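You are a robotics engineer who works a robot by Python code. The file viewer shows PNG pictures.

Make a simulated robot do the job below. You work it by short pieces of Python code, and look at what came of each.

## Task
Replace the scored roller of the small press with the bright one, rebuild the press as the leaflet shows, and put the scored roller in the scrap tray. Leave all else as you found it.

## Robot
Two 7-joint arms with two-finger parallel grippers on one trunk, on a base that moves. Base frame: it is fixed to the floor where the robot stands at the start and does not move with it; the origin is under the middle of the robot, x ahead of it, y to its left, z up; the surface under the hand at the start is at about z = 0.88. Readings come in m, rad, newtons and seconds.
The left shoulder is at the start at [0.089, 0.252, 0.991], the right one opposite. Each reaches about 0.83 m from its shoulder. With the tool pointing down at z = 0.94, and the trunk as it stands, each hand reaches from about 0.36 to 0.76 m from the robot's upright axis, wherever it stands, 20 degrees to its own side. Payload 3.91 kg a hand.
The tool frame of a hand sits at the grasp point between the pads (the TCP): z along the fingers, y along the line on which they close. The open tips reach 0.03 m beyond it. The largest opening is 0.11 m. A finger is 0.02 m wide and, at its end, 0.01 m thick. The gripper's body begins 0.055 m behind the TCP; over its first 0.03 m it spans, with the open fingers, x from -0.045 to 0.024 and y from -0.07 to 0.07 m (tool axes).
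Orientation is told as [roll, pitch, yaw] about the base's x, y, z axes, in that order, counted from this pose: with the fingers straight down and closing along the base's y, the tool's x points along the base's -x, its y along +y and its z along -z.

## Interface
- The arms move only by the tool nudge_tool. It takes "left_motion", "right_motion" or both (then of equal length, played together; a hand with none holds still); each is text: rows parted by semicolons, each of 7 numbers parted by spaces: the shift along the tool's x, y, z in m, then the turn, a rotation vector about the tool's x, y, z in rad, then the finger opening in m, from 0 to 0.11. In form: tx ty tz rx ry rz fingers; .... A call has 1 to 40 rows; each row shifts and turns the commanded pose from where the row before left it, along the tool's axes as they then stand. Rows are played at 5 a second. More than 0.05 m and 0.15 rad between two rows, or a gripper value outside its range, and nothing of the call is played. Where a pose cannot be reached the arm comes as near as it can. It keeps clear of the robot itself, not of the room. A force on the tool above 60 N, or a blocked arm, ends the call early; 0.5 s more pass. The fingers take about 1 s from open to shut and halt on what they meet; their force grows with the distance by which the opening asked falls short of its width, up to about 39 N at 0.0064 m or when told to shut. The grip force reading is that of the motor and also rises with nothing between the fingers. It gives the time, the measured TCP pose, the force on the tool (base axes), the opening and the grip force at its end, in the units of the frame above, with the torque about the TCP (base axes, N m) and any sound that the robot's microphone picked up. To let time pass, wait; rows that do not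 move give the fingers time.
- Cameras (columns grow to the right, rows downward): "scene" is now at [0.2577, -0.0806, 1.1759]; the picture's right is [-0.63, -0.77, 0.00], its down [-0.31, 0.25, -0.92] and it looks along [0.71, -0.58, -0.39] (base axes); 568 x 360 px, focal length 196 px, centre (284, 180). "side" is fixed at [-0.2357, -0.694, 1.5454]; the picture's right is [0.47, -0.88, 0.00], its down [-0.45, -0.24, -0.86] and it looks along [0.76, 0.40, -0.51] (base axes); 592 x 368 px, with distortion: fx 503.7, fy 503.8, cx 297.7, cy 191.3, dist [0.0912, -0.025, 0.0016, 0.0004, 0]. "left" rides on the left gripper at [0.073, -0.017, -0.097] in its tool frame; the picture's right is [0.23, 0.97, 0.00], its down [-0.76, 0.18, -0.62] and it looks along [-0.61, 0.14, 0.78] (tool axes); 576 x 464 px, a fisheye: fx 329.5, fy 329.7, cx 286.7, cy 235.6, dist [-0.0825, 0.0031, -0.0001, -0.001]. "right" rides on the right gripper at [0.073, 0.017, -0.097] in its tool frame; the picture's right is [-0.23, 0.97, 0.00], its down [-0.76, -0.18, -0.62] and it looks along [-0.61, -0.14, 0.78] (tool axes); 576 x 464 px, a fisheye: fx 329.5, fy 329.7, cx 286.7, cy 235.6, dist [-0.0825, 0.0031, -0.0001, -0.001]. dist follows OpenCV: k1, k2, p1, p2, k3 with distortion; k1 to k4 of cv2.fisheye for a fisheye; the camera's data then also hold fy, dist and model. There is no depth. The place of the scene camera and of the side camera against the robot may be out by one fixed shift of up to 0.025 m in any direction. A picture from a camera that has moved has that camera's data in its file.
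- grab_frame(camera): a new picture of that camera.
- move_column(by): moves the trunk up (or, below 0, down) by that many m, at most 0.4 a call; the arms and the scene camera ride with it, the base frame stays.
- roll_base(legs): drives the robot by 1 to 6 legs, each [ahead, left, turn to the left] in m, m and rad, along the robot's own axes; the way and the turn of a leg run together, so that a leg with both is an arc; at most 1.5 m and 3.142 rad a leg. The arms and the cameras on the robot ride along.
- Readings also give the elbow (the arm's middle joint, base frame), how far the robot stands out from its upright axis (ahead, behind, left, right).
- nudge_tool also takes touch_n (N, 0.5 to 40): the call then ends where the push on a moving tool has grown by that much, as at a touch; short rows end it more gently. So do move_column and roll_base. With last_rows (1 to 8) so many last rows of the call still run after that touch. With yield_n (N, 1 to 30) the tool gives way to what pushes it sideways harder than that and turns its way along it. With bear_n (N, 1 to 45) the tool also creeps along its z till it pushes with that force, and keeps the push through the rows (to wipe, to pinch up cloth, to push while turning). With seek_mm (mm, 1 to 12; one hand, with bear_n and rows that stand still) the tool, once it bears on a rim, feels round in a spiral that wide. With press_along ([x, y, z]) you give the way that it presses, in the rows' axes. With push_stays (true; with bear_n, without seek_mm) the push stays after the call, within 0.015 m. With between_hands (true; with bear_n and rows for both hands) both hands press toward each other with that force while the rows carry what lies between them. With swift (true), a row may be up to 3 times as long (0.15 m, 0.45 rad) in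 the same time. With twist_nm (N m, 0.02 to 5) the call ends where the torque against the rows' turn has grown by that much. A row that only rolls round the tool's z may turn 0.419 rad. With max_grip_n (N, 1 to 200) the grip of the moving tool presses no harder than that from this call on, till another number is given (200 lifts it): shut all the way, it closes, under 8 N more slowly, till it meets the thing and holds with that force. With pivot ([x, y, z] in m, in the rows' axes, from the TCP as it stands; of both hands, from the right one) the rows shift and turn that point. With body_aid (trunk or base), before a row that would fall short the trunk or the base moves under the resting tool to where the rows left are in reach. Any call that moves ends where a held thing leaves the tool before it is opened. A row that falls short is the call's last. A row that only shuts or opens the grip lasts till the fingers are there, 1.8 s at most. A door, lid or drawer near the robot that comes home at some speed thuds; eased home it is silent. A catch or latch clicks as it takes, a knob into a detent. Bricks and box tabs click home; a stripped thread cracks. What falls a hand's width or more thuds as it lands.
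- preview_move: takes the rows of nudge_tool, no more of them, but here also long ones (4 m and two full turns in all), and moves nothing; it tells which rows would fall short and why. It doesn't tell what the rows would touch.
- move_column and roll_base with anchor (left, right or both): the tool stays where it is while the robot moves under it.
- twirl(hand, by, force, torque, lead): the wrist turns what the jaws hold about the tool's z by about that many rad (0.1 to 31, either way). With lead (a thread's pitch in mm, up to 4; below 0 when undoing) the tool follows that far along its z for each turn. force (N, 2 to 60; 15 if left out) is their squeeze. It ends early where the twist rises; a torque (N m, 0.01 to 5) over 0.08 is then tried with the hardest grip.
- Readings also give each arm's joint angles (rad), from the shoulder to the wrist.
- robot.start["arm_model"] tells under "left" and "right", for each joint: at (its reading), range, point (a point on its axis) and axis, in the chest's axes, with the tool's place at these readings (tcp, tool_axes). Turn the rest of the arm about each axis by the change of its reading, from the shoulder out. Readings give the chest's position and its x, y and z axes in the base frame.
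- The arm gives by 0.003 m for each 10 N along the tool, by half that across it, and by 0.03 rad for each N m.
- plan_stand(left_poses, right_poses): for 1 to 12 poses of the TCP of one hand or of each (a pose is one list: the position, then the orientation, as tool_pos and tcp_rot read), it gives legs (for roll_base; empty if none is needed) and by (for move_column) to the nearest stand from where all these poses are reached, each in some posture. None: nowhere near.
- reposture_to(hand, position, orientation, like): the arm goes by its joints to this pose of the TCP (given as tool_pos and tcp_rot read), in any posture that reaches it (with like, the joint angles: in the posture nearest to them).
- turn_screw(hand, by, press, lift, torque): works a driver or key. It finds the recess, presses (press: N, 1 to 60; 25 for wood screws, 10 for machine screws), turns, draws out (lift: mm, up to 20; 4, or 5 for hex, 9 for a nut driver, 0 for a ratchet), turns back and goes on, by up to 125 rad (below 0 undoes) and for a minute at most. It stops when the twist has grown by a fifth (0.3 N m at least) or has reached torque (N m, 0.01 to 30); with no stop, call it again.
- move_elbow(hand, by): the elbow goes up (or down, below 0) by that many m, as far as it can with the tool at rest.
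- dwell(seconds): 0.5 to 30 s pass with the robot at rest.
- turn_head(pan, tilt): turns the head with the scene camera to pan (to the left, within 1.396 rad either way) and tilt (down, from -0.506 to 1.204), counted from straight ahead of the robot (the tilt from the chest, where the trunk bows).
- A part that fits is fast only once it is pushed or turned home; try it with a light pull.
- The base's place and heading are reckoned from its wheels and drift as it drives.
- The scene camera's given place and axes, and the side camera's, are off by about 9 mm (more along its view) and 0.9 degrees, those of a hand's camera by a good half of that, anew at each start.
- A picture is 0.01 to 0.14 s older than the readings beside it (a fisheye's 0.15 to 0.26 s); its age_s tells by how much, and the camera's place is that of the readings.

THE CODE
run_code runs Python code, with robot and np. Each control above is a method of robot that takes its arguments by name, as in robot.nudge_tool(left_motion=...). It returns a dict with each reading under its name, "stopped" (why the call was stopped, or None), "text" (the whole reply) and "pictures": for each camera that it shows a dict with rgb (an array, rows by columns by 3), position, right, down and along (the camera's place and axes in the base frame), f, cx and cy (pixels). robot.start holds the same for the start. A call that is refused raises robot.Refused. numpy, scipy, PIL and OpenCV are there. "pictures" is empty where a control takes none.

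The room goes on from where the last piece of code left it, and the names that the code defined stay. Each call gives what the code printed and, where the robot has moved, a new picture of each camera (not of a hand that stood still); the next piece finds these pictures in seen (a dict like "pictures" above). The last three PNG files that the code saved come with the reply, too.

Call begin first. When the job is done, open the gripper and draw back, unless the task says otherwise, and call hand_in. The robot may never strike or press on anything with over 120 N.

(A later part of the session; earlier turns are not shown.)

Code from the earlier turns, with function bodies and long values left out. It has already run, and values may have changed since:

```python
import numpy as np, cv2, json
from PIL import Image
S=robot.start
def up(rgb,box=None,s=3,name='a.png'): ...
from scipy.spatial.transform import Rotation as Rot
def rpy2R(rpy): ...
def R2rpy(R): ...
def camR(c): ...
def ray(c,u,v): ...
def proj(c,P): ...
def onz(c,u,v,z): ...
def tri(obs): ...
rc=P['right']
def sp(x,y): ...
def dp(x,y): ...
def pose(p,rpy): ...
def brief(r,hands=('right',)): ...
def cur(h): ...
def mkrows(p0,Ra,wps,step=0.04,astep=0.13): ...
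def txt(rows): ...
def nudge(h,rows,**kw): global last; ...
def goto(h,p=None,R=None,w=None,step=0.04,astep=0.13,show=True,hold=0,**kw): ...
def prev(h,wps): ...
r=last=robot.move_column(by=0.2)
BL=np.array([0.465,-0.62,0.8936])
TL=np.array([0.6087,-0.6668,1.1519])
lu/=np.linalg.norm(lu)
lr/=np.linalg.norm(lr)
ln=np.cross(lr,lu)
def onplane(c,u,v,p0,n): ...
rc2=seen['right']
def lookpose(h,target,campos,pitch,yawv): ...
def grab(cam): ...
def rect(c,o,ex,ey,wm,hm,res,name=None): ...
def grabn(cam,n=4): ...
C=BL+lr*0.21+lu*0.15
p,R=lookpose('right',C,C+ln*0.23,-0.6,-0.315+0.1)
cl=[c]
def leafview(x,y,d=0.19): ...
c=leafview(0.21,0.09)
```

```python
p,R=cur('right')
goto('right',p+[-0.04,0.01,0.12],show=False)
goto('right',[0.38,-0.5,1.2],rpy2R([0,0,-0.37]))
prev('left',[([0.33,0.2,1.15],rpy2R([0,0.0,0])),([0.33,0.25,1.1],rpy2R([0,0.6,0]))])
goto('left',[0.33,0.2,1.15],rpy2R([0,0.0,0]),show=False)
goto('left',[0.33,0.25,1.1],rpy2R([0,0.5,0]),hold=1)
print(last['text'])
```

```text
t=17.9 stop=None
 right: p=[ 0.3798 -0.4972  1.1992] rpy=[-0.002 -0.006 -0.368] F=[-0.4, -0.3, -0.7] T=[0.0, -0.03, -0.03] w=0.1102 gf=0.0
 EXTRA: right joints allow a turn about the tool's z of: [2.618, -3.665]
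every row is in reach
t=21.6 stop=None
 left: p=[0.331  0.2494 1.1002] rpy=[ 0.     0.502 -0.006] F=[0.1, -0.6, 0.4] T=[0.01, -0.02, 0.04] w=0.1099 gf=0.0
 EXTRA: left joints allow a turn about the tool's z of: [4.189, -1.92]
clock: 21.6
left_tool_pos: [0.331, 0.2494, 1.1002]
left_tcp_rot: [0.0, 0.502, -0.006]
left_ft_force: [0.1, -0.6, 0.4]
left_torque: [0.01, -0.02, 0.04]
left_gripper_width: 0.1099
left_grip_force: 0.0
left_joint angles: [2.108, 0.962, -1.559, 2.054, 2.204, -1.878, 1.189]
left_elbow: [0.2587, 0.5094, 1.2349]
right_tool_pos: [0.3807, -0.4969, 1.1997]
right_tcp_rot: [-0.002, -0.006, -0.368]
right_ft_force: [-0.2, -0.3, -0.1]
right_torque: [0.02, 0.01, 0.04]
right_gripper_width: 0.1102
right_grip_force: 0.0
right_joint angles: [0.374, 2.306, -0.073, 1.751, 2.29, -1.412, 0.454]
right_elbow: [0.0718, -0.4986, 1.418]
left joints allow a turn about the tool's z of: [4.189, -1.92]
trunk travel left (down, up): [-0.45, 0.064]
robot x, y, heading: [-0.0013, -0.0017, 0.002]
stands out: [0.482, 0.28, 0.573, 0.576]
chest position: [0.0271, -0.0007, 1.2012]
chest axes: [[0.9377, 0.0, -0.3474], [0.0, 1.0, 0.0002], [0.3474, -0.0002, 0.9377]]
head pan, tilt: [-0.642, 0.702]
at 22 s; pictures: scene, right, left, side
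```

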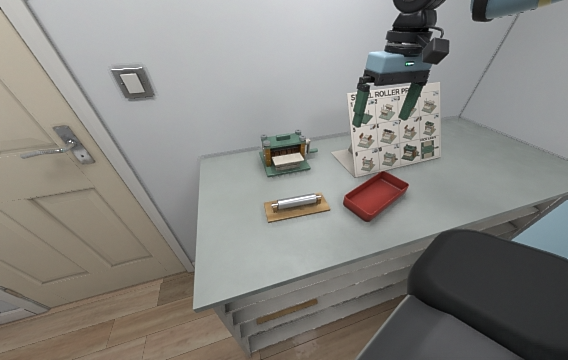

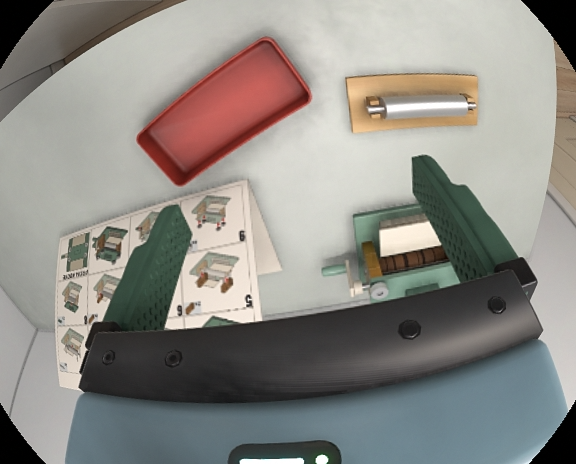

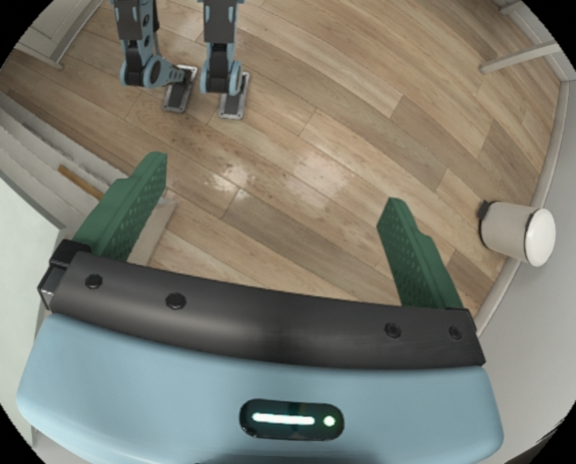

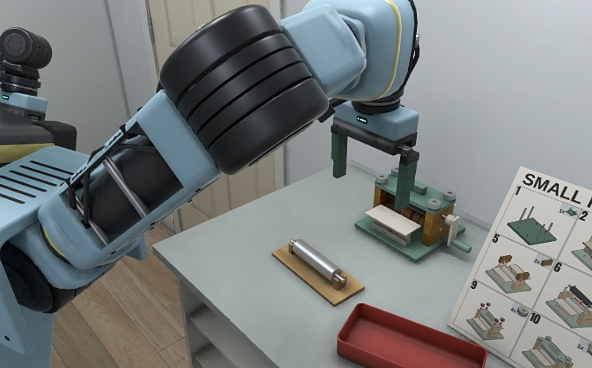

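```python
l1=seen['left']
for uv in [(165,110),(183,111),(221,119),(242,119),(228,72),(249,73),(165,199),(176,203)]: print(uv,onz(l1,*uv,0.01))
goto('left',[0.36,0.27,1.05],rpy2R([0,1.1,0.3]),hold=1)
l2=grab('left');up(l2['rgb'],None,2,'a.png')
AM=S['arm_model']
def fk(h,q,chest):
    m=AM[h];T=np.eye(4);pts=[];axs=[]
    for i in range(7):
        a=np.array(m['axis'][i]);a/=np.linalg.norm(a);pt=np.array(m['point'][i])
        pts.append(T[:3,:3]@pt+T[:3,3]);axs.append(T[:3,:3]@a)
        Ri=Rot.from_rotvec(a*(q[i]-m['at'][i])).as_matrix();Ti=np.eye(4);Ti[:3,:3]=Ri;Ti[:3,3]=pt-Ri@pt;T=T@Ti
    cp,cR=chest
    p=cR@(T[:3,:3]@np.array(m['tcp'])+T[:3,3])+cp
    R=cR@T[:3,:3]@np.array(m['tool_axes']).T
    return p,R,np.array(pts)@cR.T+cp,np.array(axs)@cR.T
def chest_of(r): return np.array(r['chest position']),np.array(r['chest axes']).T
p,R,pts,_=fk('right',last['right_joint angles'],chest_of(last));print(p,R2rpy(R),last['right_tool_pos'],last['right_tcp_rot']);print(pts)
```

```text
(165, 110) [ 0.1106 -0.1437  0.01  ]
(183, 111) [ 0.107  -0.0698  0.01  ]
(221, 119) [0.1187 0.0831 0.01  ]
(242, 119) [0.1061 0.1606 0.01  ]
(228, 72) [-0.0743  0.0659  0.01  ]
(249, 73) [-0.0831  0.1462  0.01  ]
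(165, 199) [ 0.4485 -0.073   0.01  ]
(176, 203) [ 0.4566 -0.0267  0.01  ]
t=23.2 stop=None
 left: p=[0.3577 0.2709 1.0519] rpy=[-0.003  1.097  0.3  ] F=[0.1, 1.1, -0.2] T=[0.02, 0.01, -0.02] w=0.1099 gf=0.0
 EXTRA: left joints allow a turn about the tool's z of: [4.189, -2.269]
[ 0.3817 -0.4975  1.1987] [-0.0006 -0.006  -0.3693] [0.3797, -0.4959, 1.1991] [-0.002, -0.006, -0.368]
[[ 0.048  -0.1824  1.1929]
 [ 0.048  -0.2524  1.193 ]
 [ 0.0466 -0.3264  1.26  ]
 [ 0.0731 -0.5004  1.4155]
 [ 0.1749 -0.5144  1.4202]
 [ 0.3806 -0.497   1.3887]
 [ 0.3809 -0.4972  1.3337]]
at 23 s; pictures: scene, left, side, a.png
```

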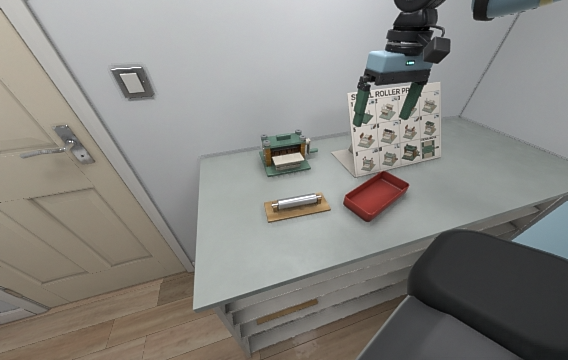

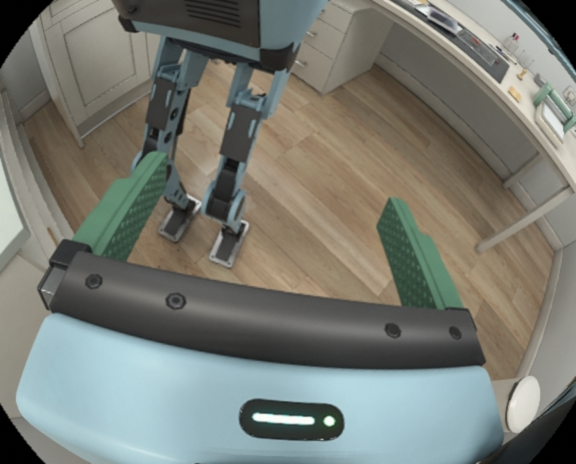

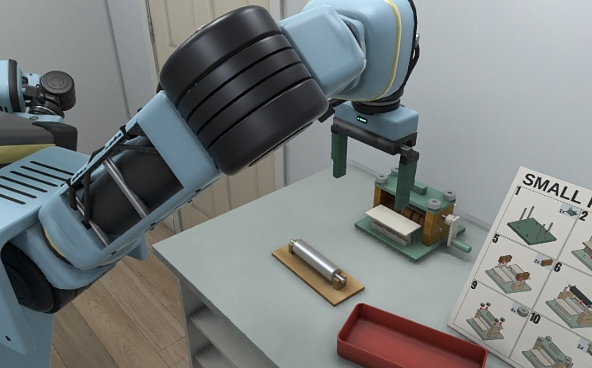

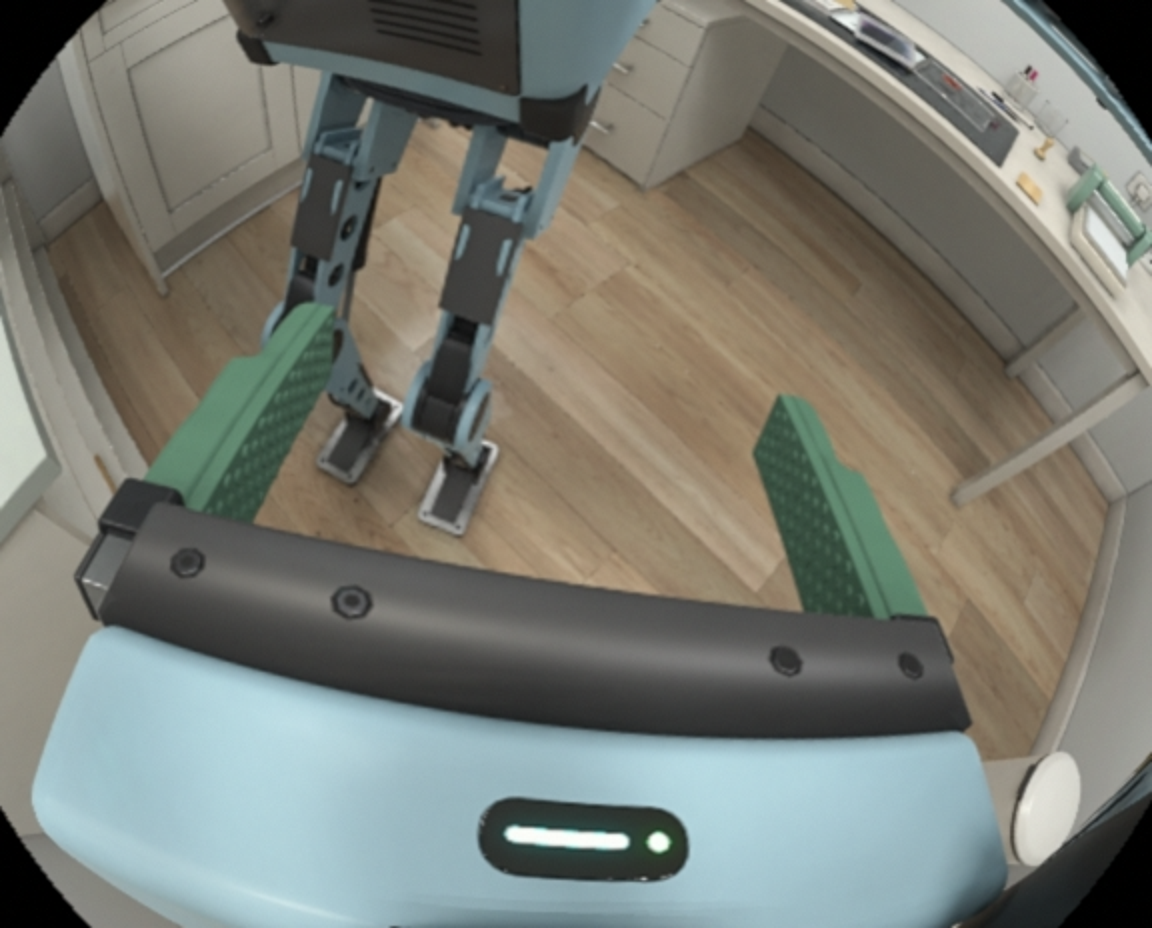

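```python
print('Lknee',tri([(l1,220,82),(l2,221,213)]))
print('Lknee2',tri([(l1,220,45),(l2,228,165)]))
print('Ltoe',tri([(l1,242,119),(l2,230,267)]))
print('chest corner', [onz(l2,260,50,z) for z in (0.9,0.95,1.0)])
ta=np.array([0.93,-0.366,0]);ta/=np.linalg.norm(ta);tb=np.cross([0,0,1],ta)
sc3=seen['scene']
for uv,z in [((252,358),0),((194,306),0.88),((226,306),0.85)]:
    p=onz(sc3,*uv,z);print(p,p@ta,p@tb)
r=robot.grab_frame(camera='side');up(r['pictures']['side']['rgb'],(100,200,400,368),4,'a.png')
sdn=r['pictures']['side']
for uv,z in [((153,245),0.88),((181,283),0.85)]:
    p=onz(sdn,*uv,z);print(p,p@ta,p@tb)
def ik(h,p,R,chest,q0,it=60):
    q=np.array(q0,float);rg=np.array(AM[h]['range']);mid=rg.mean(1)
    for k in range(it):
        pp,RR,pts,ax=fk(h,q,chest)
        e=np.r_[p-pp,0.3*Rot.from_matrix(R@RR.T).as_rotvec()]
        J=np.vstack([np.cross(ax,pp-pts).T,0.3*ax.T])
        Ji=J.T@np.linalg.inv(J@J.T+1e-4*np.eye(6))
        g=-((q-mid)/(rg[:,1]-mid))**3*0.3
        dq=Ji@e+(np.eye(7)-Ji@J)@g*(k<it-10)
        dq*=min(1,0.3/np.abs(dq).max());q=np.clip(q+dq,rg[:,0],rg[:,1])
    return q,np.linalg.norm(e),np.minimum(q-rg[:,0],rg[:,1]-q).min()
cp0,cR0=chest_of(last)
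def chest_at(a,b,hd):
    Rz=Rot.from_euler('z',hd).as_matrix();return Rz@cp0+a*ta+b*tb,Rz@cR0
tg=[([0.77,-0.42,1.0],'nutBL'),([0.72,-0.55,1.1],'nutBR'),([0.72,-0.47,0.95],'low'),([0.47,-0.35,0.93],'new'),([0.37,-0.59,0.94],'tray'),([0.62,-0.2,0.92],'park')]
for (a,b,hd) in [(0.15,-0.03,-0.37),(0.14,-0.03,0),(0.14,-0.1,0),(0.14,-0.1,0.3)]:
    print(a,b,hd)
    for p,n in tg:
        o=[]
        for yw in (-0.37-1.57,-0.37,-0.37+1.57):
            q0=np.array(last['right_joint angles']);q0[6]-=yw+0.37
            q,e,m=ik('right',np.array(p),rpy2R([0,0,yw]),chest_at(a,b,hd),q0);o.append(f'e={e:.3f} m={m:.2f} q4={q[3]:.2f} q7={q[6]:.2f}')
        print('  ',n,o)
```

```text
Lknee (array([0.1077, 0.1209, 0.4918]), array([0.0009, 0.0009]))
Lknee2 (array([0.0696, 0.1173, 0.6301]), array([0.0047, 0.0047]))
Ltoe (array([0.1586, 0.1793, 0.3172]), array([0.0003, 0.0003]))
chest corner [array([0.0463, 0.1283, 0.9   ]), array([0.1173, 0.1556, 0.95  ]), array([0.1882, 0.183 , 1.    ])]
[ 0.4172 -0.0429  0.    ] 0.4039243245994242 0.11284426608864728
[ 0.4071 -0.001   0.88  ] 0.3791962490041294 0.14810777895319208
[ 0.3781 -0.0552  0.85  ] 0.372048931678355 0.08712655375194858
[0.4138 0.01   0.88  ] 0.38140059475937166 0.16086357813311064
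[ 0.3687 -0.1     0.85  ] 0.37970045693965626 0.041970093229615285
0.15 -0.03 -0.37
   nutBL ['e=0.346 m=0.00 q4=0.75 q7=2.23', 'e=0.345 m=0.00 q4=0.75 q7=0.66', 'e=0.345 m=0.00 q4=0.75 q7=-0.91']
   nutBR ['e=0.242 m=0.00 q4=0.47 q7=1.87', 'e=0.240 m=0.00 q4=0.47 q7=0.30', 'e=0.239 m=0.00 q4=0.47 q7=-1.27']
   low ['e=0.255 m=0.00 q4=0.81 q7=2.16', 'e=0.255 m=0.00 q4=0.81 q7=0.59', 'e=0.255 m=0.00 q4=0.81 q7=-0.98']
   new ['e=0.025 m=0.00 q4=2.01 q7=2.99', 'e=0.023 m=0.00 q4=2.01 q7=1.42', 'e=0.022 m=0.00 q4=2.01 q7=-0.15']
   tray ['e=0.000 m=0.47 q4=2.03 q7=2.29', 'e=0.000 m=0.48 q4=2.03 q7=0.73', 'e=0.000 m=0.48 q4=2.03 q7=-0.84']
   park ['e=0.289 m=0.00 q4=1.55 q7=3.00', 'e=0.295 m=0.00 q4=1.55 q7=1.47', 'e=0.295 m=0.00 q4=1.55 q7=-0.10']
0.14 -0.03 0
   nutBL ['e=0.042 m=0.00 q4=0.85 q7=2.20', 'e=0.039 m=0.00 q4=0.85 q7=0.64', 'e=0.038 m=0.00 q4=0.85 q7=-0.93']
   nutBR ['e=0.000 m=0.16 q4=0.90 q7=1.98', 'e=0.000 m=0.16 q4=0.90 q7=0.42', 'e=0.000 m=0.17 q4=0.90 q7=-1.15']
   low ['e=0.000 m=0.11 q4=1.13 q7=2.22', 'e=0.000 m=0.12 q4=1.13 q7=0.66', 'e=0.000 m=0.12 q4=1.13 q7=-0.91']
   new ['e=0.058 m=0.00 q4=2.32 q7=3.00', 'e=0.000 m=0.19 q4=2.32 q7=1.63', 'e=0.000 m=0.19 q4=2.32 q7=0.06']
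   tray ['e=0.000 m=0.28 q4=2.24 q7=2.27', 'e=0.000 m=0.28 q4=2.24 q7=0.70', 'e=0.000 m=0.28 q4=2.24 q7=-0.87']
   park ['e=0.059 m=0.00 q4=1.67 q7=3.00', 'e=0.063 m=0.00 q4=1.66 q7=1.54', 'e=0.062 m=0.00 q4=1.66 q7=-0.03']
0.14 -0.1 0
   nutBL ['e=0.132 m=0.00 q4=0.76 q7=2.28', 'e=0.131 m=0.00 q4=0.75 q7=0.71', 'e=0.131 m=0.00 q4=0.75 q7=-0.86']
   nutBR ['e=0.000 m=0.04 q4=0.87 q7=2.08', 'e=0.000 m=0.05 q4=0.87 q7=0.52', 'e=0.000 m=0.05 q4=0.87 q7=-1.05']
   low ['e=0.015 m=0.00 q4=1.04 q7=2.31', 'e=0.009 m=0.00 q4=1.04 q7=0.75', 'e=0.009 m=0.00 q4=1.04 q7=-0.82']
   new ['e=0.095 m=0.00 q4=2.22 q7=3.00', 'e=0.000 m=0.12 q4=2.22 q7=1.75', 'e=0.000 m=0.12 q4=2.22 q7=0.18']
   tray ['e=0.000 m=0.17 q4=2.34 q7=2.55', 'e=0.000 m=0.17 q4=2.34 q7=0.98', 'e=0.000 m=0.17 q4=2.34 q7=-0.59']
   park ['e=0.141 m=0.00 q4=1.52 q7=3.00', 'e=0.158 m=0.00 q4=1.52 q7=1.57', 'e=0.158 m=0.00 q4=1.52 q7=0.00']
0.14 -0.1 0.3
   nutBL ['e=0.000 m=0.26 q4=1.23 q7=2.41', 'e=0.000 m=0.29 q4=1.23 q7=0.86', 'e=0.000 m=0.29 q4=1.23 q7=-0.71']
   nutBR ['e=0.000 m=0.49 q4=1.30 q7=2.22', 'e=0.000 m=0.52 q4=1.30 q7=0.66', 'e=0.000 m=0.52 q4=1.30 q7=-0.91']
   low ['e=0.000 m=0.41 q4=1.46 q7=2.43', 'e=0.000 m=0.45 q4=1.46 q7=0.88', 'e=0.000 m=0.45 q4=1.46 q7=-0.69']
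   new ['e=0.129 m=0.00 q4=2.48 q7=3.00', 'e=0.000 m=0.04 q4=2.48 q7=1.91', 'e=0.000 m=0.04 q4=2.48 q7=0.34']
   tray ['e=0.000 m=0.07 q4=2.45 q7=2.42', 'e=0.000 m=0.07 q4=2.45 q7=0.86', 'e=0.000 m=0.07 q4=2.44 q7=-0.71']
   park ['e=0.048 m=0.00 q4=1.80 q7=3.00', 'e=0.000 m=0.02 q4=1.79 q7=1.71', 'e=0.000 m=0.03 q4=1.79 q7=0.14']
at 23 s; pictures: a.png
```

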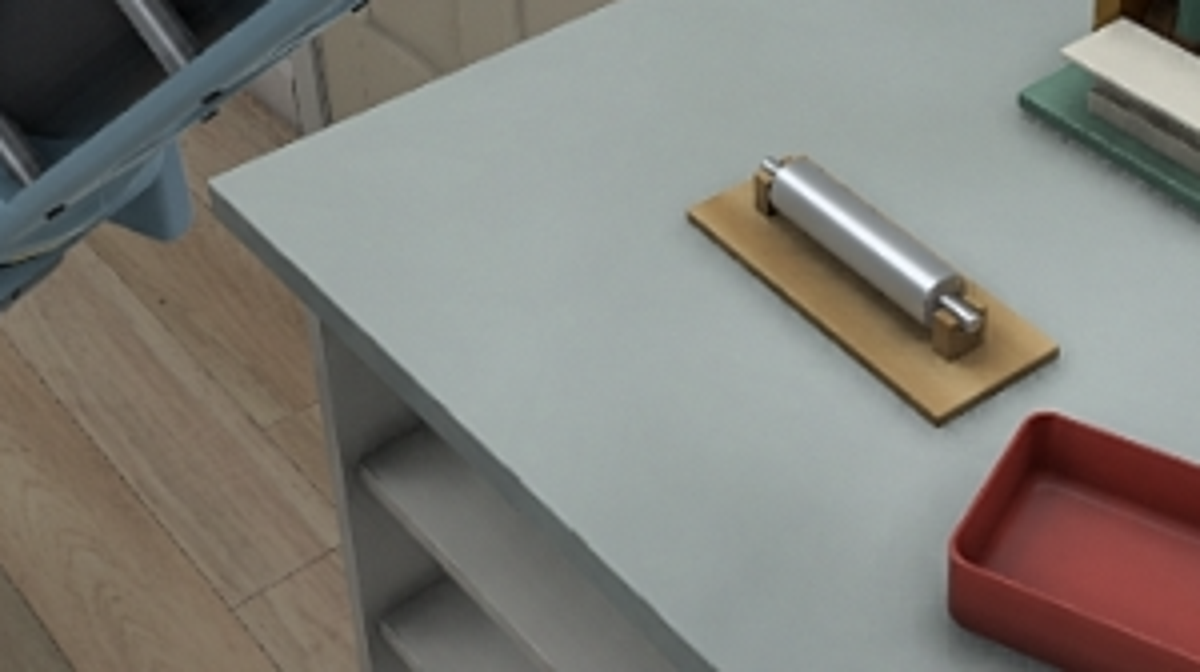

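```python
import time
def fkq(h,q,chest):
    m=AM[h];Rm=np.eye(3);t=np.zeros(3);pts=np.zeros((7,3));axs=np.zeros((7,3))
    for i in range(7):
        a=AX[h][i];pt=PT[h][i];pts[i]=Rm@pt+t;axs[i]=Rm@a
        th=q[i]-m['at'][i];K=KK[h][i];Ri=np.eye(3)+np.sin(th)*K+(1-np.cos(th))*K@K
        t=t+Rm@(pt-Ri@pt);Rm=Rm@Ri
    cp,cR=chest
    return cR@(Rm@np.array(m['tcp'])+t)+cp,cR@Rm@np.array(m['tool_axes']).T,pts@cR.T+cp,axs@cR.T
AX={h:np.array(AM[h]['axis'])/np.linalg.norm(AM[h]['axis'],axis=1)[:,None] for h in AM};PT={h:np.array(AM[h]['point']) for h in AM}
KK={h:[np.array([[0,-a[2],a[1]],[a[2],0,-a[0]],[-a[1],a[0],0]]) for a in AX[h]] for h in AM}
fk=fkq
t0=time.time()
seeds={'A':[0.4,2.3,0,1.5,2.3,-1.4,0.5],'B':[2.1,0.7,1.5,1.5,-2.2,-1.8,-1.0],'C':[2.1,0.7,1.5,1.5,1.0,1.8,1.0]}
for (a,b,hd) in [(0.16,-0.03,-0.37),(0.15,-0.03,-0.1),(0.14,-0.05,0.15)]:
    print(a,b,hd)
    for p,n in tg:
        o=[]
        for sn in 'AB':
            q,e,m=ik('right',np.array(p),rpy2R([0,0,-0.37]),chest_at(a,b,hd),seeds[sn],40);o.append(f'{sn} e={e:.3f} m={m:.2f} {np.round(q,2)}')
        print('  ',n,*o)
print(time.time()-t0)
```

```text
0.16 -0.03 -0.37
   nutBL A e=0.330 m=0.00 [-1.14  2.57  1.34  0.79  1.78 -1.46  0.68] B e=0.047 m=0.00 [ 1.89 -0.4   1.43  0.44 -1.43 -1.57  0.03]
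   nutBR A e=0.245 m=0.00 [-1.01  2.57  1.33  0.58  1.84 -1.63  0.35] B e=0.028 m=0.06 [ 2.07 -0.09  1.32  0.09 -1.31 -1.72 -0.  ]
   low A e=0.239 m=0.00 [-1.15  2.57  1.29  0.86  1.77 -1.37  0.61] B e=0.001 m=0.15 [ 1.8  -0.24  1.03  0.19 -1.05 -1.53  0.08]
   new A e=0.021 m=0.00 [-0.97  2.57  1.05  2.05  1.59 -1.13  1.46] B e=0.302 m=0.00 [ 2.76 -0.4   2.57  2.31 -1.63 -0.65 -0.93]
   tray A e=0.000 m=0.45 [-0.44  2.05  0.4   2.07  1.67 -1.02  0.75] B e=0.025 m=0.00 [ 2.3  -0.4   2.21  2.07 -1.67 -1.02 -1.47]
   park A e=0.290 m=0.00 [-1.15  2.57  1.34  1.58  1.57 -1.32  1.5 ] B e=0.527 m=0.00 [ 2.79 -0.4   2.57  2.14 -1.7  -0.67 -0.38]
0.15 -0.03 -0.1
   nutBL A e=0.124 m=0.00 [-1.1   2.57  1.24  0.79  1.85 -1.44  0.64] B e=0.000 m=0.14 [ 1.79 -0.26  1.13  0.67 -1.17 -1.71 -0.08]
   nutBR A e=0.000 m=0.01 [-0.86  2.55  1.05  0.78  2.   -1.56  0.39] B e=0.000 m=0.18 [ 1.97 -0.1   1.25  0.78 -1.37 -1.83 -0.39]
   low A e=0.010 m=0.00 [-1.05  2.57  1.01  1.03  1.95 -1.25  0.64] B e=0.000 m=0.06 [ 1.68 -0.35  1.24  1.03 -1.25 -1.66 -0.37]
   new A e=0.000 m=0.19 [-0.7   2.37  0.7   2.26  1.55 -0.96  1.61] B e=0.154 m=0.00 [ 2.67 -0.4   2.57  2.33 -1.61 -0.65 -1.  ]
   tray A e=0.000 m=0.29 [ 0.68  1.91 -0.77  2.22  1.58 -1.04  0.74] B e=0.000 m=0.14 [ 1.98 -0.27  1.83  2.22 -1.46 -1.35 -1.69]
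   park A e=0.123 m=0.00 [-1.15  2.57  1.28  1.62  1.59 -1.29  1.53] B e=0.313 m=0.00 [ 2.6  -0.4   2.57  1.89 -1.95 -0.73 -0.22]
0.14 -0.05 0.15
   nutBL A e=0.000 m=0.15 [-0.89  2.41  0.9   1.09  2.01 -1.3   0.74] B e=0.000 m=0.18 [ 1.8  -0.22  1.34  1.09 -1.36 -1.7  -0.32]
   nutBR A e=0.000 m=0.38 [-0.55  2.19  0.73  1.14  2.01 -1.49  0.53] B e=0.000 m=0.23 [ 2.02 -0.01  1.39  1.14 -1.57 -1.77 -0.62]
   low A e=0.000 m=0.32 [-0.82  2.25  0.72  1.33  1.97 -1.14  0.76] B e=0.000 m=0.16 [ 1.74 -0.24  1.45  1.33 -1.38 -1.6  -0.56]
   new A e=0.000 m=0.09 [-0.48  2.12  0.42  2.42  1.44 -0.98  1.75] B e=0.049 m=0.00 [ 2.61 -0.4   2.57  2.43 -1.49 -0.67 -1.13]
   tray A e=0.000 m=0.19 [ 0.98  2.2  -1.31  2.32  1.6  -0.83  0.71] B e=0.000 m=0.19 [ 2.    0.06  1.84  2.32 -1.44 -1.32 -1.87]
   park A e=0.010 m=0.00 [-0.95  2.57  0.96  1.77  1.72 -1.07  1.63] B e=0.174 m=0.00 [ 2.53 -0.4   2.57  1.86 -1.98 -0.74 -0.2 ]
1.350158929824829
at 23 s; pictures: none, as the robot has not moved
```

```python
prev('left',[([0.3,0.5,1.0],rpy2R([0,0.9,0.9])),([0.2,0.55,0.95],rpy2R([0,1.0,1.2]))])
goto('left',[0.3,0.5,1.0],rpy2R([0,0.9,0.9]),show=False)
goto('left',[0.2,0.55,0.95],rpy2R([0,1.0,1.2]),hold=1)
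l3=grab('left');up(l3['rgb'],None,2,'a.png')
```

```text
every row is in reach
t=26.5 stop=None
 left: p=[0.2003 0.5505 0.95  ] rpy=[0.006 0.995 1.2  ] F=[-0.2, -0.1, -0.3] T=[0.02, 0.02, -0.01] w=0.1099 gf=0.1
 EXTRA: left joints allow a turn about the tool's z of: [3.84, -2.269]
at 26 s; pictures: scene, left, side, a.png
```

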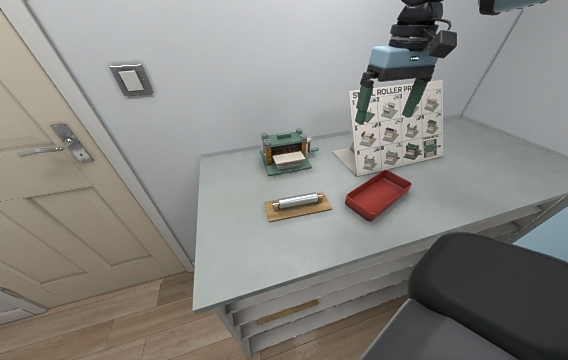

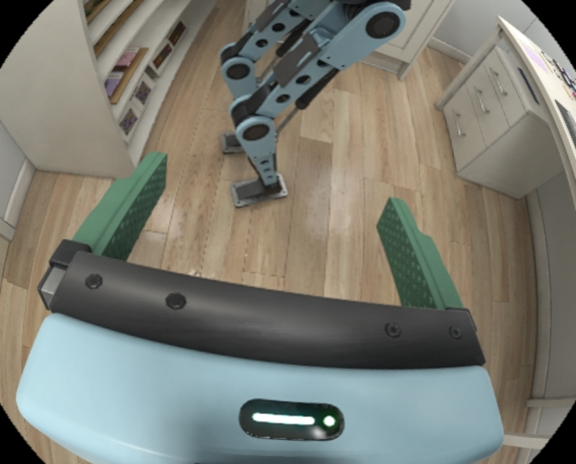

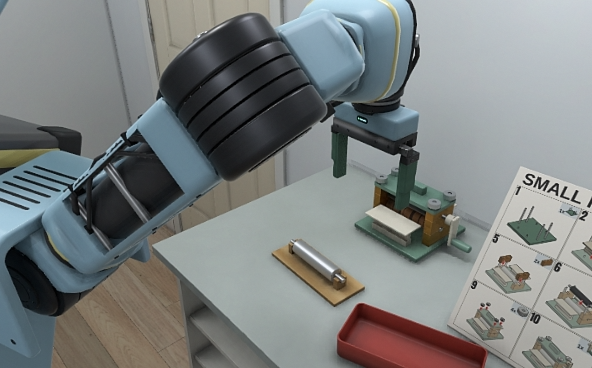

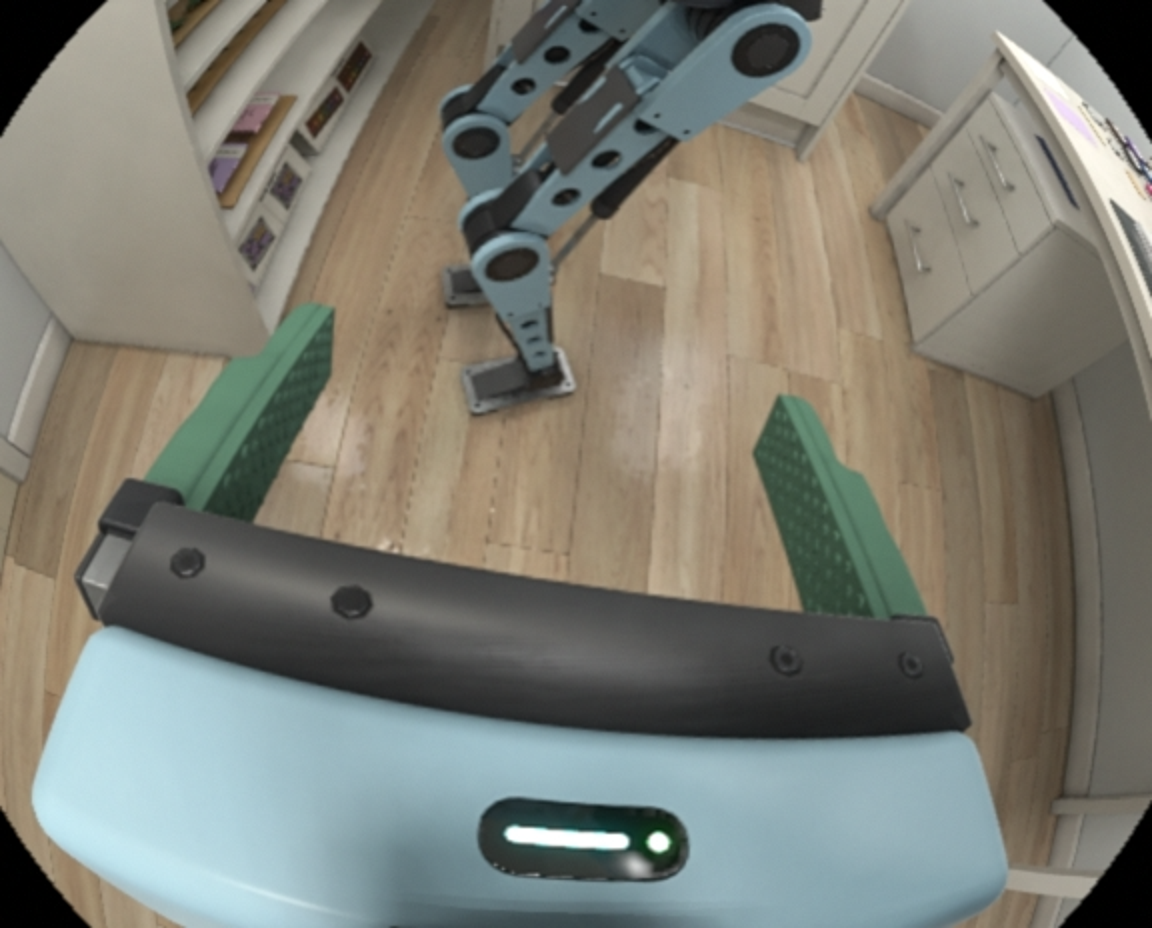

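```python
for uv,y in [((231,108),0.11),((220,55),-0.11),((256,131),0.16)]: print(onplane(l3,*uv,np.array([0,y,0]),np.array([0,1.,0])))
for uv in [(136,168),(151,135),(215,2)]:
    p=onz(l3,*uv,0);print(p,p@ta,p@tb)
print(tri([(l2,243,207),(l3,256,131)]))
def T(a,b,z):return a*ta+b*tb+np.array([0,0,z])
tg=[(T(0.87,-0.11,1.0),'nutBL'),(T(0.87,-0.245,1.1),'nutBR'),(T(0.84,-0.17,0.95),'low'),(T(0.56,-0.155,0.93),'new'),(T(0.56,-0.41,0.94),'tray'),(T(0.62,0.05,0.91),'park'),(T(0.85,0.05,0.91),'park2'),(T(0.48,0.0,0.91),'park3')]
for (a,b,hd) in [(0.17,0.15,-0.1),(0.16,0.1,0.05),(0.17,0.2,0.0)]:
    print(a,b,hd)
    for p,n in tg:
        o=[]
        for sn in 'AB':
            q,e,m=ik('right',np.array(p),rpy2R([0,0,-0.37]),chest_at(a,b,hd),seeds[sn],40);o.append(f'{sn} e={e:.3f} m={m:.2f} {np.round(q,2)}')
        print('  ',n,*o)
```

```text
[0.1258 0.11   0.4834]
[ 0.123  -0.11    0.4656]
[0.0734 0.16   0.4478]
[ 0.4438 -0.0703  0.    ] 0.43871179037581837 0.09712170589874312
[ 0.3767 -0.211   0.    ] 0.4278499204928362 -0.058386651148333246
[ 0.0065 -1.2324  0.    ] 0.45735133130264805 -1.1443659191265914
(array([0.0653, 0.1594, 0.4597]), array([0.0122, 0.0122]))
0.17 0.15 -0.1
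   nutBL A e=0.000 m=0.17 [-0.9   2.4   0.9   1.04  2.01 -1.31  0.43] B e=0.000 m=0.25 [ 1.81 -0.16  1.34  1.04 -1.36 -1.69 -0.58]
   nutBR A e=0.000 m=0.27 [-0.76  2.29  0.88  0.77  2.01 -1.56  0.09] B e=0.000 m=0.20 [ 1.99  0.19  1.29  0.77 -1.42 -1.81 -0.68]
   low A e=0.000 m=0.28 [-0.87  2.26  0.75  1.18  2.01 -1.17  0.39] B e=0.000 m=0.28 [ 1.74 -0.13  1.42  1.18 -1.35 -1.61 -0.77]
   new A e=0.000 m=0.13 [ 0.27  1.81 -0.32  2.38  1.43 -1.12  1.08] B e=0.007 m=0.00 [ 2.25 -0.4   2.16  2.38 -1.45 -1.05 -1.64]
   tray A e=0.000 m=0.53 [ 1.09  2.03 -1.3   1.85  1.8  -1.    0.07] B e=0.000 m=0.59 [ 1.9   0.28  1.75  1.85 -1.5  -1.41 -1.86]
   park A e=0.000 m=0.12 [-0.81  2.45  0.76  2.1   1.58 -0.95  1.55] B e=0.162 m=0.00 [ 2.58 -0.4   2.57  2.18 -1.68 -0.65 -0.86]
   park2 A e=0.050 m=0.00 [-1.15  2.57  1.09  1.04  1.86 -1.22  0.74] B e=0.006 m=0.00 [ 1.59 -0.4   1.18  1.03 -1.18 -1.61 -0.28]
   park3 A e=0.045 m=0.00 [-0.77  2.32  0.63  2.51  1.19 -1.01  2.01] B e=0.186 m=0.00 [ 2.65 -0.4   2.57  2.51 -1.09 -0.67 -1.6 ]
0.16 0.1 0.05
   nutBL A e=0.000 m=0.31 [-0.78  2.25  0.77  1.2   2.01 -1.27  0.56] B e=0.000 m=0.26 [ 1.83 -0.14  1.41  1.2  -1.43 -1.67 -0.62]
   nutBR A e=0.000 m=0.46 [-0.52  2.11  0.67  1.03  2.   -1.52  0.25] B e=0.000 m=0.23 [ 2.02  0.17  1.38  1.03 -1.56 -1.77 -0.79]
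   low A e=0.000 m=0.43 [-0.72  2.11  0.6   1.35  1.97 -1.13  0.53] B e=0.000 m=0.29 [ 1.77 -0.11  1.5   1.35 -1.4  -1.58 -0.81]
   new A e=0.000 m=0.04 [ 0.47  1.88 -0.59  2.48  1.39 -1.04  1.27] B e=0.003 m=0.00 [ 2.21 -0.4   2.13  2.48 -1.38 -1.09 -1.62]
   tray A e=0.000 m=0.36 [ 1.17  2.21 -1.49  2.    1.78 -0.91  0.16] B e=0.000 m=0.51 [ 1.96  0.37  1.78  2.   -1.51 -1.36 -1.95]
   park A e=0.000 m=0.16 [-0.78  2.41  0.71  2.13  1.57 -0.94  1.68] B e=0.139 m=0.00 [ 2.57 -0.4   2.57  2.19 -1.67 -0.65 -0.77]
   park2 A e=0.000 m=0.02 [-1.06  2.55  0.93  1.13  1.95 -1.14  0.83] B e=0.000 m=0.02 [ 1.6  -0.38  1.26  1.13 -1.22 -1.6  -0.28]
   park3 A e=0.056 m=0.00 [-0.8   2.32  0.65  2.51  1.17 -1.03  2.2 ] B e=0.201 m=0.00 [ 2.67 -0.4   2.57  2.51 -1.07 -0.68 -1.47]
0.17 0.2 0.0
   nutBL A e=0.000 m=0.39 [-0.74  2.17  0.71  1.15  2.02 -1.28  0.36] B e=0.000 m=0.35 [ 1.84 -0.    1.43  1.15 -1.43 -1.66 -0.76]
   nutBR A e=0.000 m=0.44 [-0.61  2.1   0.72  0.78  2.   -1.57 -0.02] B e=0.000 m=0.21 [ 2.01  0.39  1.3   0.78 -1.45 -1.8  -0.8 ]
   low A e=0.000 m=0.45 [-0.7   2.04  0.56  1.23  1.99 -1.16  0.3 ] B e=0.000 m=0.42 [ 1.76  0.06  1.5   1.23 -1.39 -1.59 -0.92]
   new A e=0.000 m=0.14 [ 0.79  2.03 -1.03  2.37  1.49 -0.9   0.87] B e=0.000 m=0.14 [ 2.   -0.19  1.9   2.37 -1.39 -1.3  -1.82]
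   tray A e=0.000 m=0.43 [ 1.31  2.13 -1.57  1.68  1.87 -1.03 -0.16] B e=0.000 m=0.60 [ 1.91  0.58  1.75  1.68 -1.53 -1.4  -1.9 ]
   park A e=0.000 m=0.27 [-0.62  2.2   0.5   2.24  1.5  -0.92  1.51] B e=0.043 m=0.00 [ 2.52 -0.4   2.57  2.25 -1.59 -0.67 -1.11]
   park2 A e=0.000 m=0.16 [-0.98  2.41  0.83  1.25  1.96 -1.09  0.72] B e=0.000 m=0.07 [ 1.63 -0.34  1.36  1.25 -1.27 -1.58 -0.51]
   park3 A e=0.107 m=0.00 [-0.37  1.88  0.14  2.51  1.08 -1.12  1.78] B e=0.121 m=0.00 [ 2.5  -0.4   2.57  2.51 -1.02 -0.79 -1.83]
at 26 s; pictures: none, as the robot has not moved
```

```python
goto('left',[0.28,0.45,1.05],rpy2R([0,0.3,0.4]),show=False)
goto('left',[0.30,0.36,1.08],rpy2R([0,0,0.0]),show=False)
tp=T(0.185,0.16,0);print(tp)
r=last=robot.roll_base(legs=[[float(tp[0]),float(tp[1]),0.0]],touch_n=15)
print(r['text'])
```

```text
[0.2307 0.0811 0.    ]
clock: 37.0
left_tool_pos: [0.468, 0.4215, 1.0812]
left_tcp_rot: [-0.004, 0.004, 0.001]
left_ft_force: [-0.1, -0.5, 0.5]
left_torque: [0.01, 0.02, -0.01]
left_gripper_width: 0.1099
left_grip_force: 0.0
left_joint angles: [1.936, 1.508, -1.23, 2.403, 1.826, -1.792, 0.923]
left_elbow: [0.2637, 0.6441, 1.1943]
right_tool_pos: [0.5491, -0.4372, 1.1988]
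right_tcp_rot: [-0.001, -0.007, -0.367]
right_ft_force: [-0.2, 0.9, 0.0]
right_torque: [-0.04, 0.01, -0.01]
right_gripper_width: 0.1102
right_grip_force: 0.1
right_joint angles: [0.407, 2.313, -0.073, 1.745, 2.299, -1.429, 0.449]
right_elbow: [0.2395, -0.4368, 1.4099]
trunk travel left (down, up): [-0.445, 0.069]
robot x, y, heading: [0.171, 0.061, 0.0]
stands out: [0.428, 0.28, 0.651, 0.575]
chest position: [0.1981, 0.0611, 1.1946]
chest axes: [[0.9314, 0.0021, -0.364], [-0.0023, 1.0, 0.0], [0.364, 0.0008, 0.9314]]
head pan, tilt: [-0.642, 0.702]
stops so far: 1
stopped in leg 1: the robot was blocked (the scanner: something stands in the base's way); the commanded pose is now the measured one
at 37 s; pictures: scene, right, left, side
```

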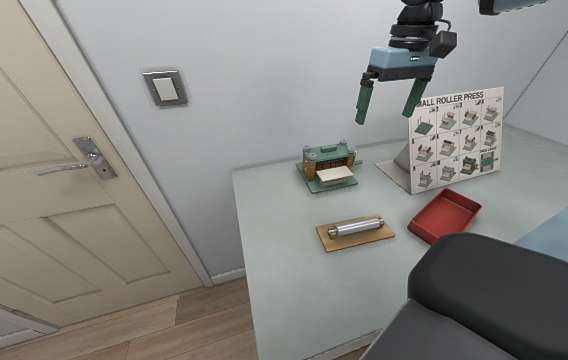

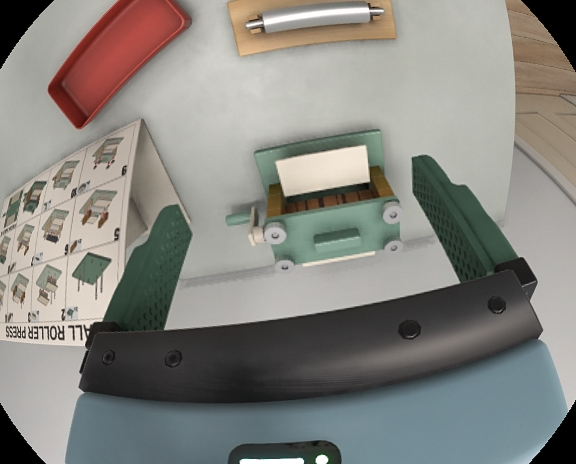

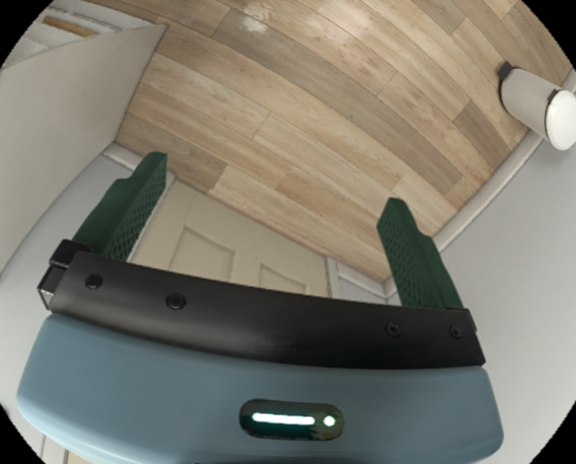

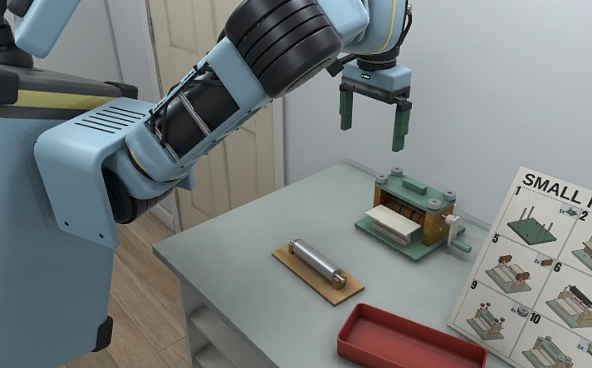

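```python
for (a,b,hd) in [(0.137,0.119,0.0),(0.137,0.119,0.15),(0.137,0.119,0.3)]:
    print(a,b,hd)
    for p,n in tg:
        o=[]
        for sn in 'AB':
            q,e,m=ik('right',np.array(p),rpy2R([0,0,-0.37]),chest_at(a,b,hd),seeds[sn],40);o.append(f'{sn} e={e:.3f} m={m:.2f} {np.round(q,2)}')
        print('  ',n,*o)
```

```text
0.137 0.119 0.0
   nutBL A e=0.000 m=0.20 [-0.91  2.36  0.89  0.96  2.03 -1.33  0.42] B e=0.000 m=0.32 [ 1.81 -0.05  1.33  0.96 -1.34 -1.69 -0.51]
   nutBR A e=0.000 m=0.31 [-0.76  2.25  0.87  0.71  2.01 -1.58  0.09] B e=0.000 m=0.20 [ 2.    0.29  1.26  0.71 -1.39 -1.81 -0.61]
   low A e=0.000 m=0.28 [-0.87  2.22  0.73  1.13  2.03 -1.18  0.39] B e=0.000 m=0.37 [ 1.74 -0.04  1.43  1.13 -1.34 -1.61 -0.71]
   new A e=0.000 m=0.15 [ 0.34  1.82 -0.4   2.36  1.45 -1.1   1.14] B e=0.007 m=0.00 [ 2.18 -0.4   2.09  2.36 -1.44 -1.12 -1.54]
   tray A e=0.000 m=0.48 [ 1.14  2.08 -1.38  1.88  1.8  -0.98  0.13] B e=0.000 m=0.61 [ 1.92  0.32  1.76  1.88 -1.51 -1.4  -1.83]
   park A e=0.000 m=0.15 [-0.8   2.42  0.73  2.04  1.63 -0.94  1.53] B e=0.120 m=0.00 [ 2.54 -0.4   2.57  2.08 -1.77 -0.67 -0.72]
   park2 A e=0.041 m=0.00 [-1.15  2.57  1.07  0.92  1.91 -1.23  0.7 ] B e=0.000 m=0.12 [ 1.62 -0.28  1.19  0.91 -1.16 -1.6  -0.19]
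   park3 A e=0.017 m=0.00 [-0.74  2.3   0.61  2.51  1.24 -0.99  2.02] B e=0.164 m=0.00 [ 2.63 -0.4   2.57  2.51 -1.15 -0.66 -1.43]
0.137 0.119 0.15
   nutBL A e=0.000 m=0.45 [-0.69  2.12  0.66  1.18  2.01 -1.28  0.48] B e=0.000 m=0.35 [ 1.84  0.03  1.45  1.18 -1.44 -1.65 -0.67]
   nutBR A e=0.000 m=0.46 [-0.42  2.    0.57  0.94  1.96 -1.55  0.16] B e=0.000 m=0.23 [ 2.03  0.37  1.35  0.94 -1.54 -1.77 -0.79]
   low A e=0.000 m=0.55 [-0.6   1.97  0.48  1.3   1.96 -1.16  0.44] B e=0.000 m=0.43 [ 1.77  0.07  1.54  1.3  -1.41 -1.58 -0.85]
   new A e=0.000 m=0.07 [ 0.75  2.02 -0.98  2.44  1.44 -0.9   1.13] B e=0.000 m=0.07 [ 2.04 -0.25  1.95  2.44 -1.37 -1.26 -1.68]
   tray A e=0.000 m=0.29 [ 1.29  2.27 -1.63  1.88  1.84 -0.94  0.03] B e=0.000 m=0.63 [ 1.98  0.57  1.77  1.88 -1.54 -1.35 -1.93]
   park A e=0.000 m=0.33 [-0.65  2.23  0.54  2.17  1.55 -0.92  1.62] B e=0.043 m=0.00 [ 2.51 -0.4   2.57  2.18 -1.66 -0.68 -0.86]
   park2 A e=0.000 m=0.15 [-1.    2.39  0.83  1.17  1.98 -1.1   0.78] B e=0.000 m=0.15 [ 1.64 -0.25  1.36  1.17 -1.26 -1.59 -0.36]
   park3 A e=0.080 m=0.00 [-0.61  2.08  0.4   2.51  1.13 -1.04  2.08] B e=0.127 m=0.00 [ 2.56 -0.4   2.57  2.51 -1.06 -0.73 -1.54]
0.137 0.119 0.3
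   nutBL A e=0.000 m=0.70 [-0.31  1.87  0.35  1.33  1.89 -1.31  0.53] B e=0.000 m=0.40 [ 1.88  0.16  1.53  1.33 -1.51 -1.61 -0.81]
   nutBR A e=0.000 m=0.39 [ 0.26  1.81  0.02  1.07  1.82 -1.61  0.19] B e=0.000 m=0.27 [ 2.07  0.5   1.38  1.07 -1.62 -1.74 -0.92]
   low A e=0.000 m=0.65 [ 0.37  1.62 -0.24  1.42  1.66 -1.35  0.5 ] B e=0.000 m=0.47 [ 1.81  0.23  1.61  1.42 -1.46 -1.54 -0.98]
   new A e=0.000 m=0.02 [ 0.86  2.23 -1.31  2.49  1.41 -0.71  1.1 ] B e=0.000 m=0.02 [ 2.02  0.01  1.92  2.49 -1.34 -1.29 -1.85]
   tray A e=0.000 m=0.11 [ 1.38  2.46 -1.81  1.86  1.88 -0.91 -0.09] B e=0.000 m=0.66 [ 2.06  0.83  1.74  1.86 -1.58 -1.29 -2.01]
   park A e=0.000 m=0.22 [-0.43  2.01  0.29  2.3   1.44 -0.96  1.67] B e=0.004 m=0.00 [ 2.41 -0.4   2.45  2.3  -1.49 -0.79 -1.05]
   park2 A e=0.000 m=0.33 [-0.82  2.16  0.62  1.36  1.96 -1.03  0.84] B e=0.000 m=0.23 [ 1.69 -0.17  1.51  1.36 -1.33 -1.54 -0.52]
   park3 A e=0.134 m=0.00 [ 0.26  1.69 -0.5   2.51  1.04 -1.26  1.95] B e=0.149 m=0.00 [ 2.48 -0.4   2.57  2.51 -0.97 -0.84 -1.64]
at 37 s; pictures: none, as the robot has not moved
```

```python
r=last=robot.roll_base(legs=[[0.0,0.0,0.13]]);print(r['text'])
r=last=robot.turn_head(pan=-0.85,tilt=0.45);print(r['head pan, tilt'],r['stopped'])
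```

```text
clock: 38.1
left_tool_pos: [0.4177, 0.4576, 1.0821]
left_tcp_rot: [-0.005, 0.004, 0.129]
left_ft_force: [-0.5, 0.2, 0.5]
left_torque: [-0.01, 0.02, -0.01]
left_gripper_width: 0.1099
left_grip_force: 0.1
left_joint angles: [1.936, 1.508, -1.23, 2.405, 1.826, -1.791, 0.923]
left_elbow: [0.1871, 0.6496, 1.1956]
right_tool_pos: [0.6104, -0.3822, 1.1983]
right_tcp_rot: [-0.002, -0.005, -0.237]
right_ft_force: [-0.1, -0.5, -0.6]
right_torque: [0.0, -0.02, 0.03]
right_gripper_width: 0.1102
right_grip_force: 0.0
right_joint angles: [0.407, 2.313, -0.073, 1.745, 2.299, -1.429, 0.449]
right_elbow: [0.3059, -0.423, 1.4091]
trunk travel left (down, up): [-0.445, 0.069]
robot x, y, heading: [0.1719, 0.0608, 0.133]
stands out: [0.428, 0.28, 0.651, 0.575]
chest position: [0.1989, 0.0652, 1.1956]
chest axes: [[0.9233, 0.1226, -0.364], [-0.1316, 0.9913, 0.0001], [0.3608, 0.0478, 0.9314]]
head pan, tilt: [-0.642, 0.702]
stops so far: 1
[-0.85, 0.45] None
at 39 s; pictures: scene, right, left, side
```

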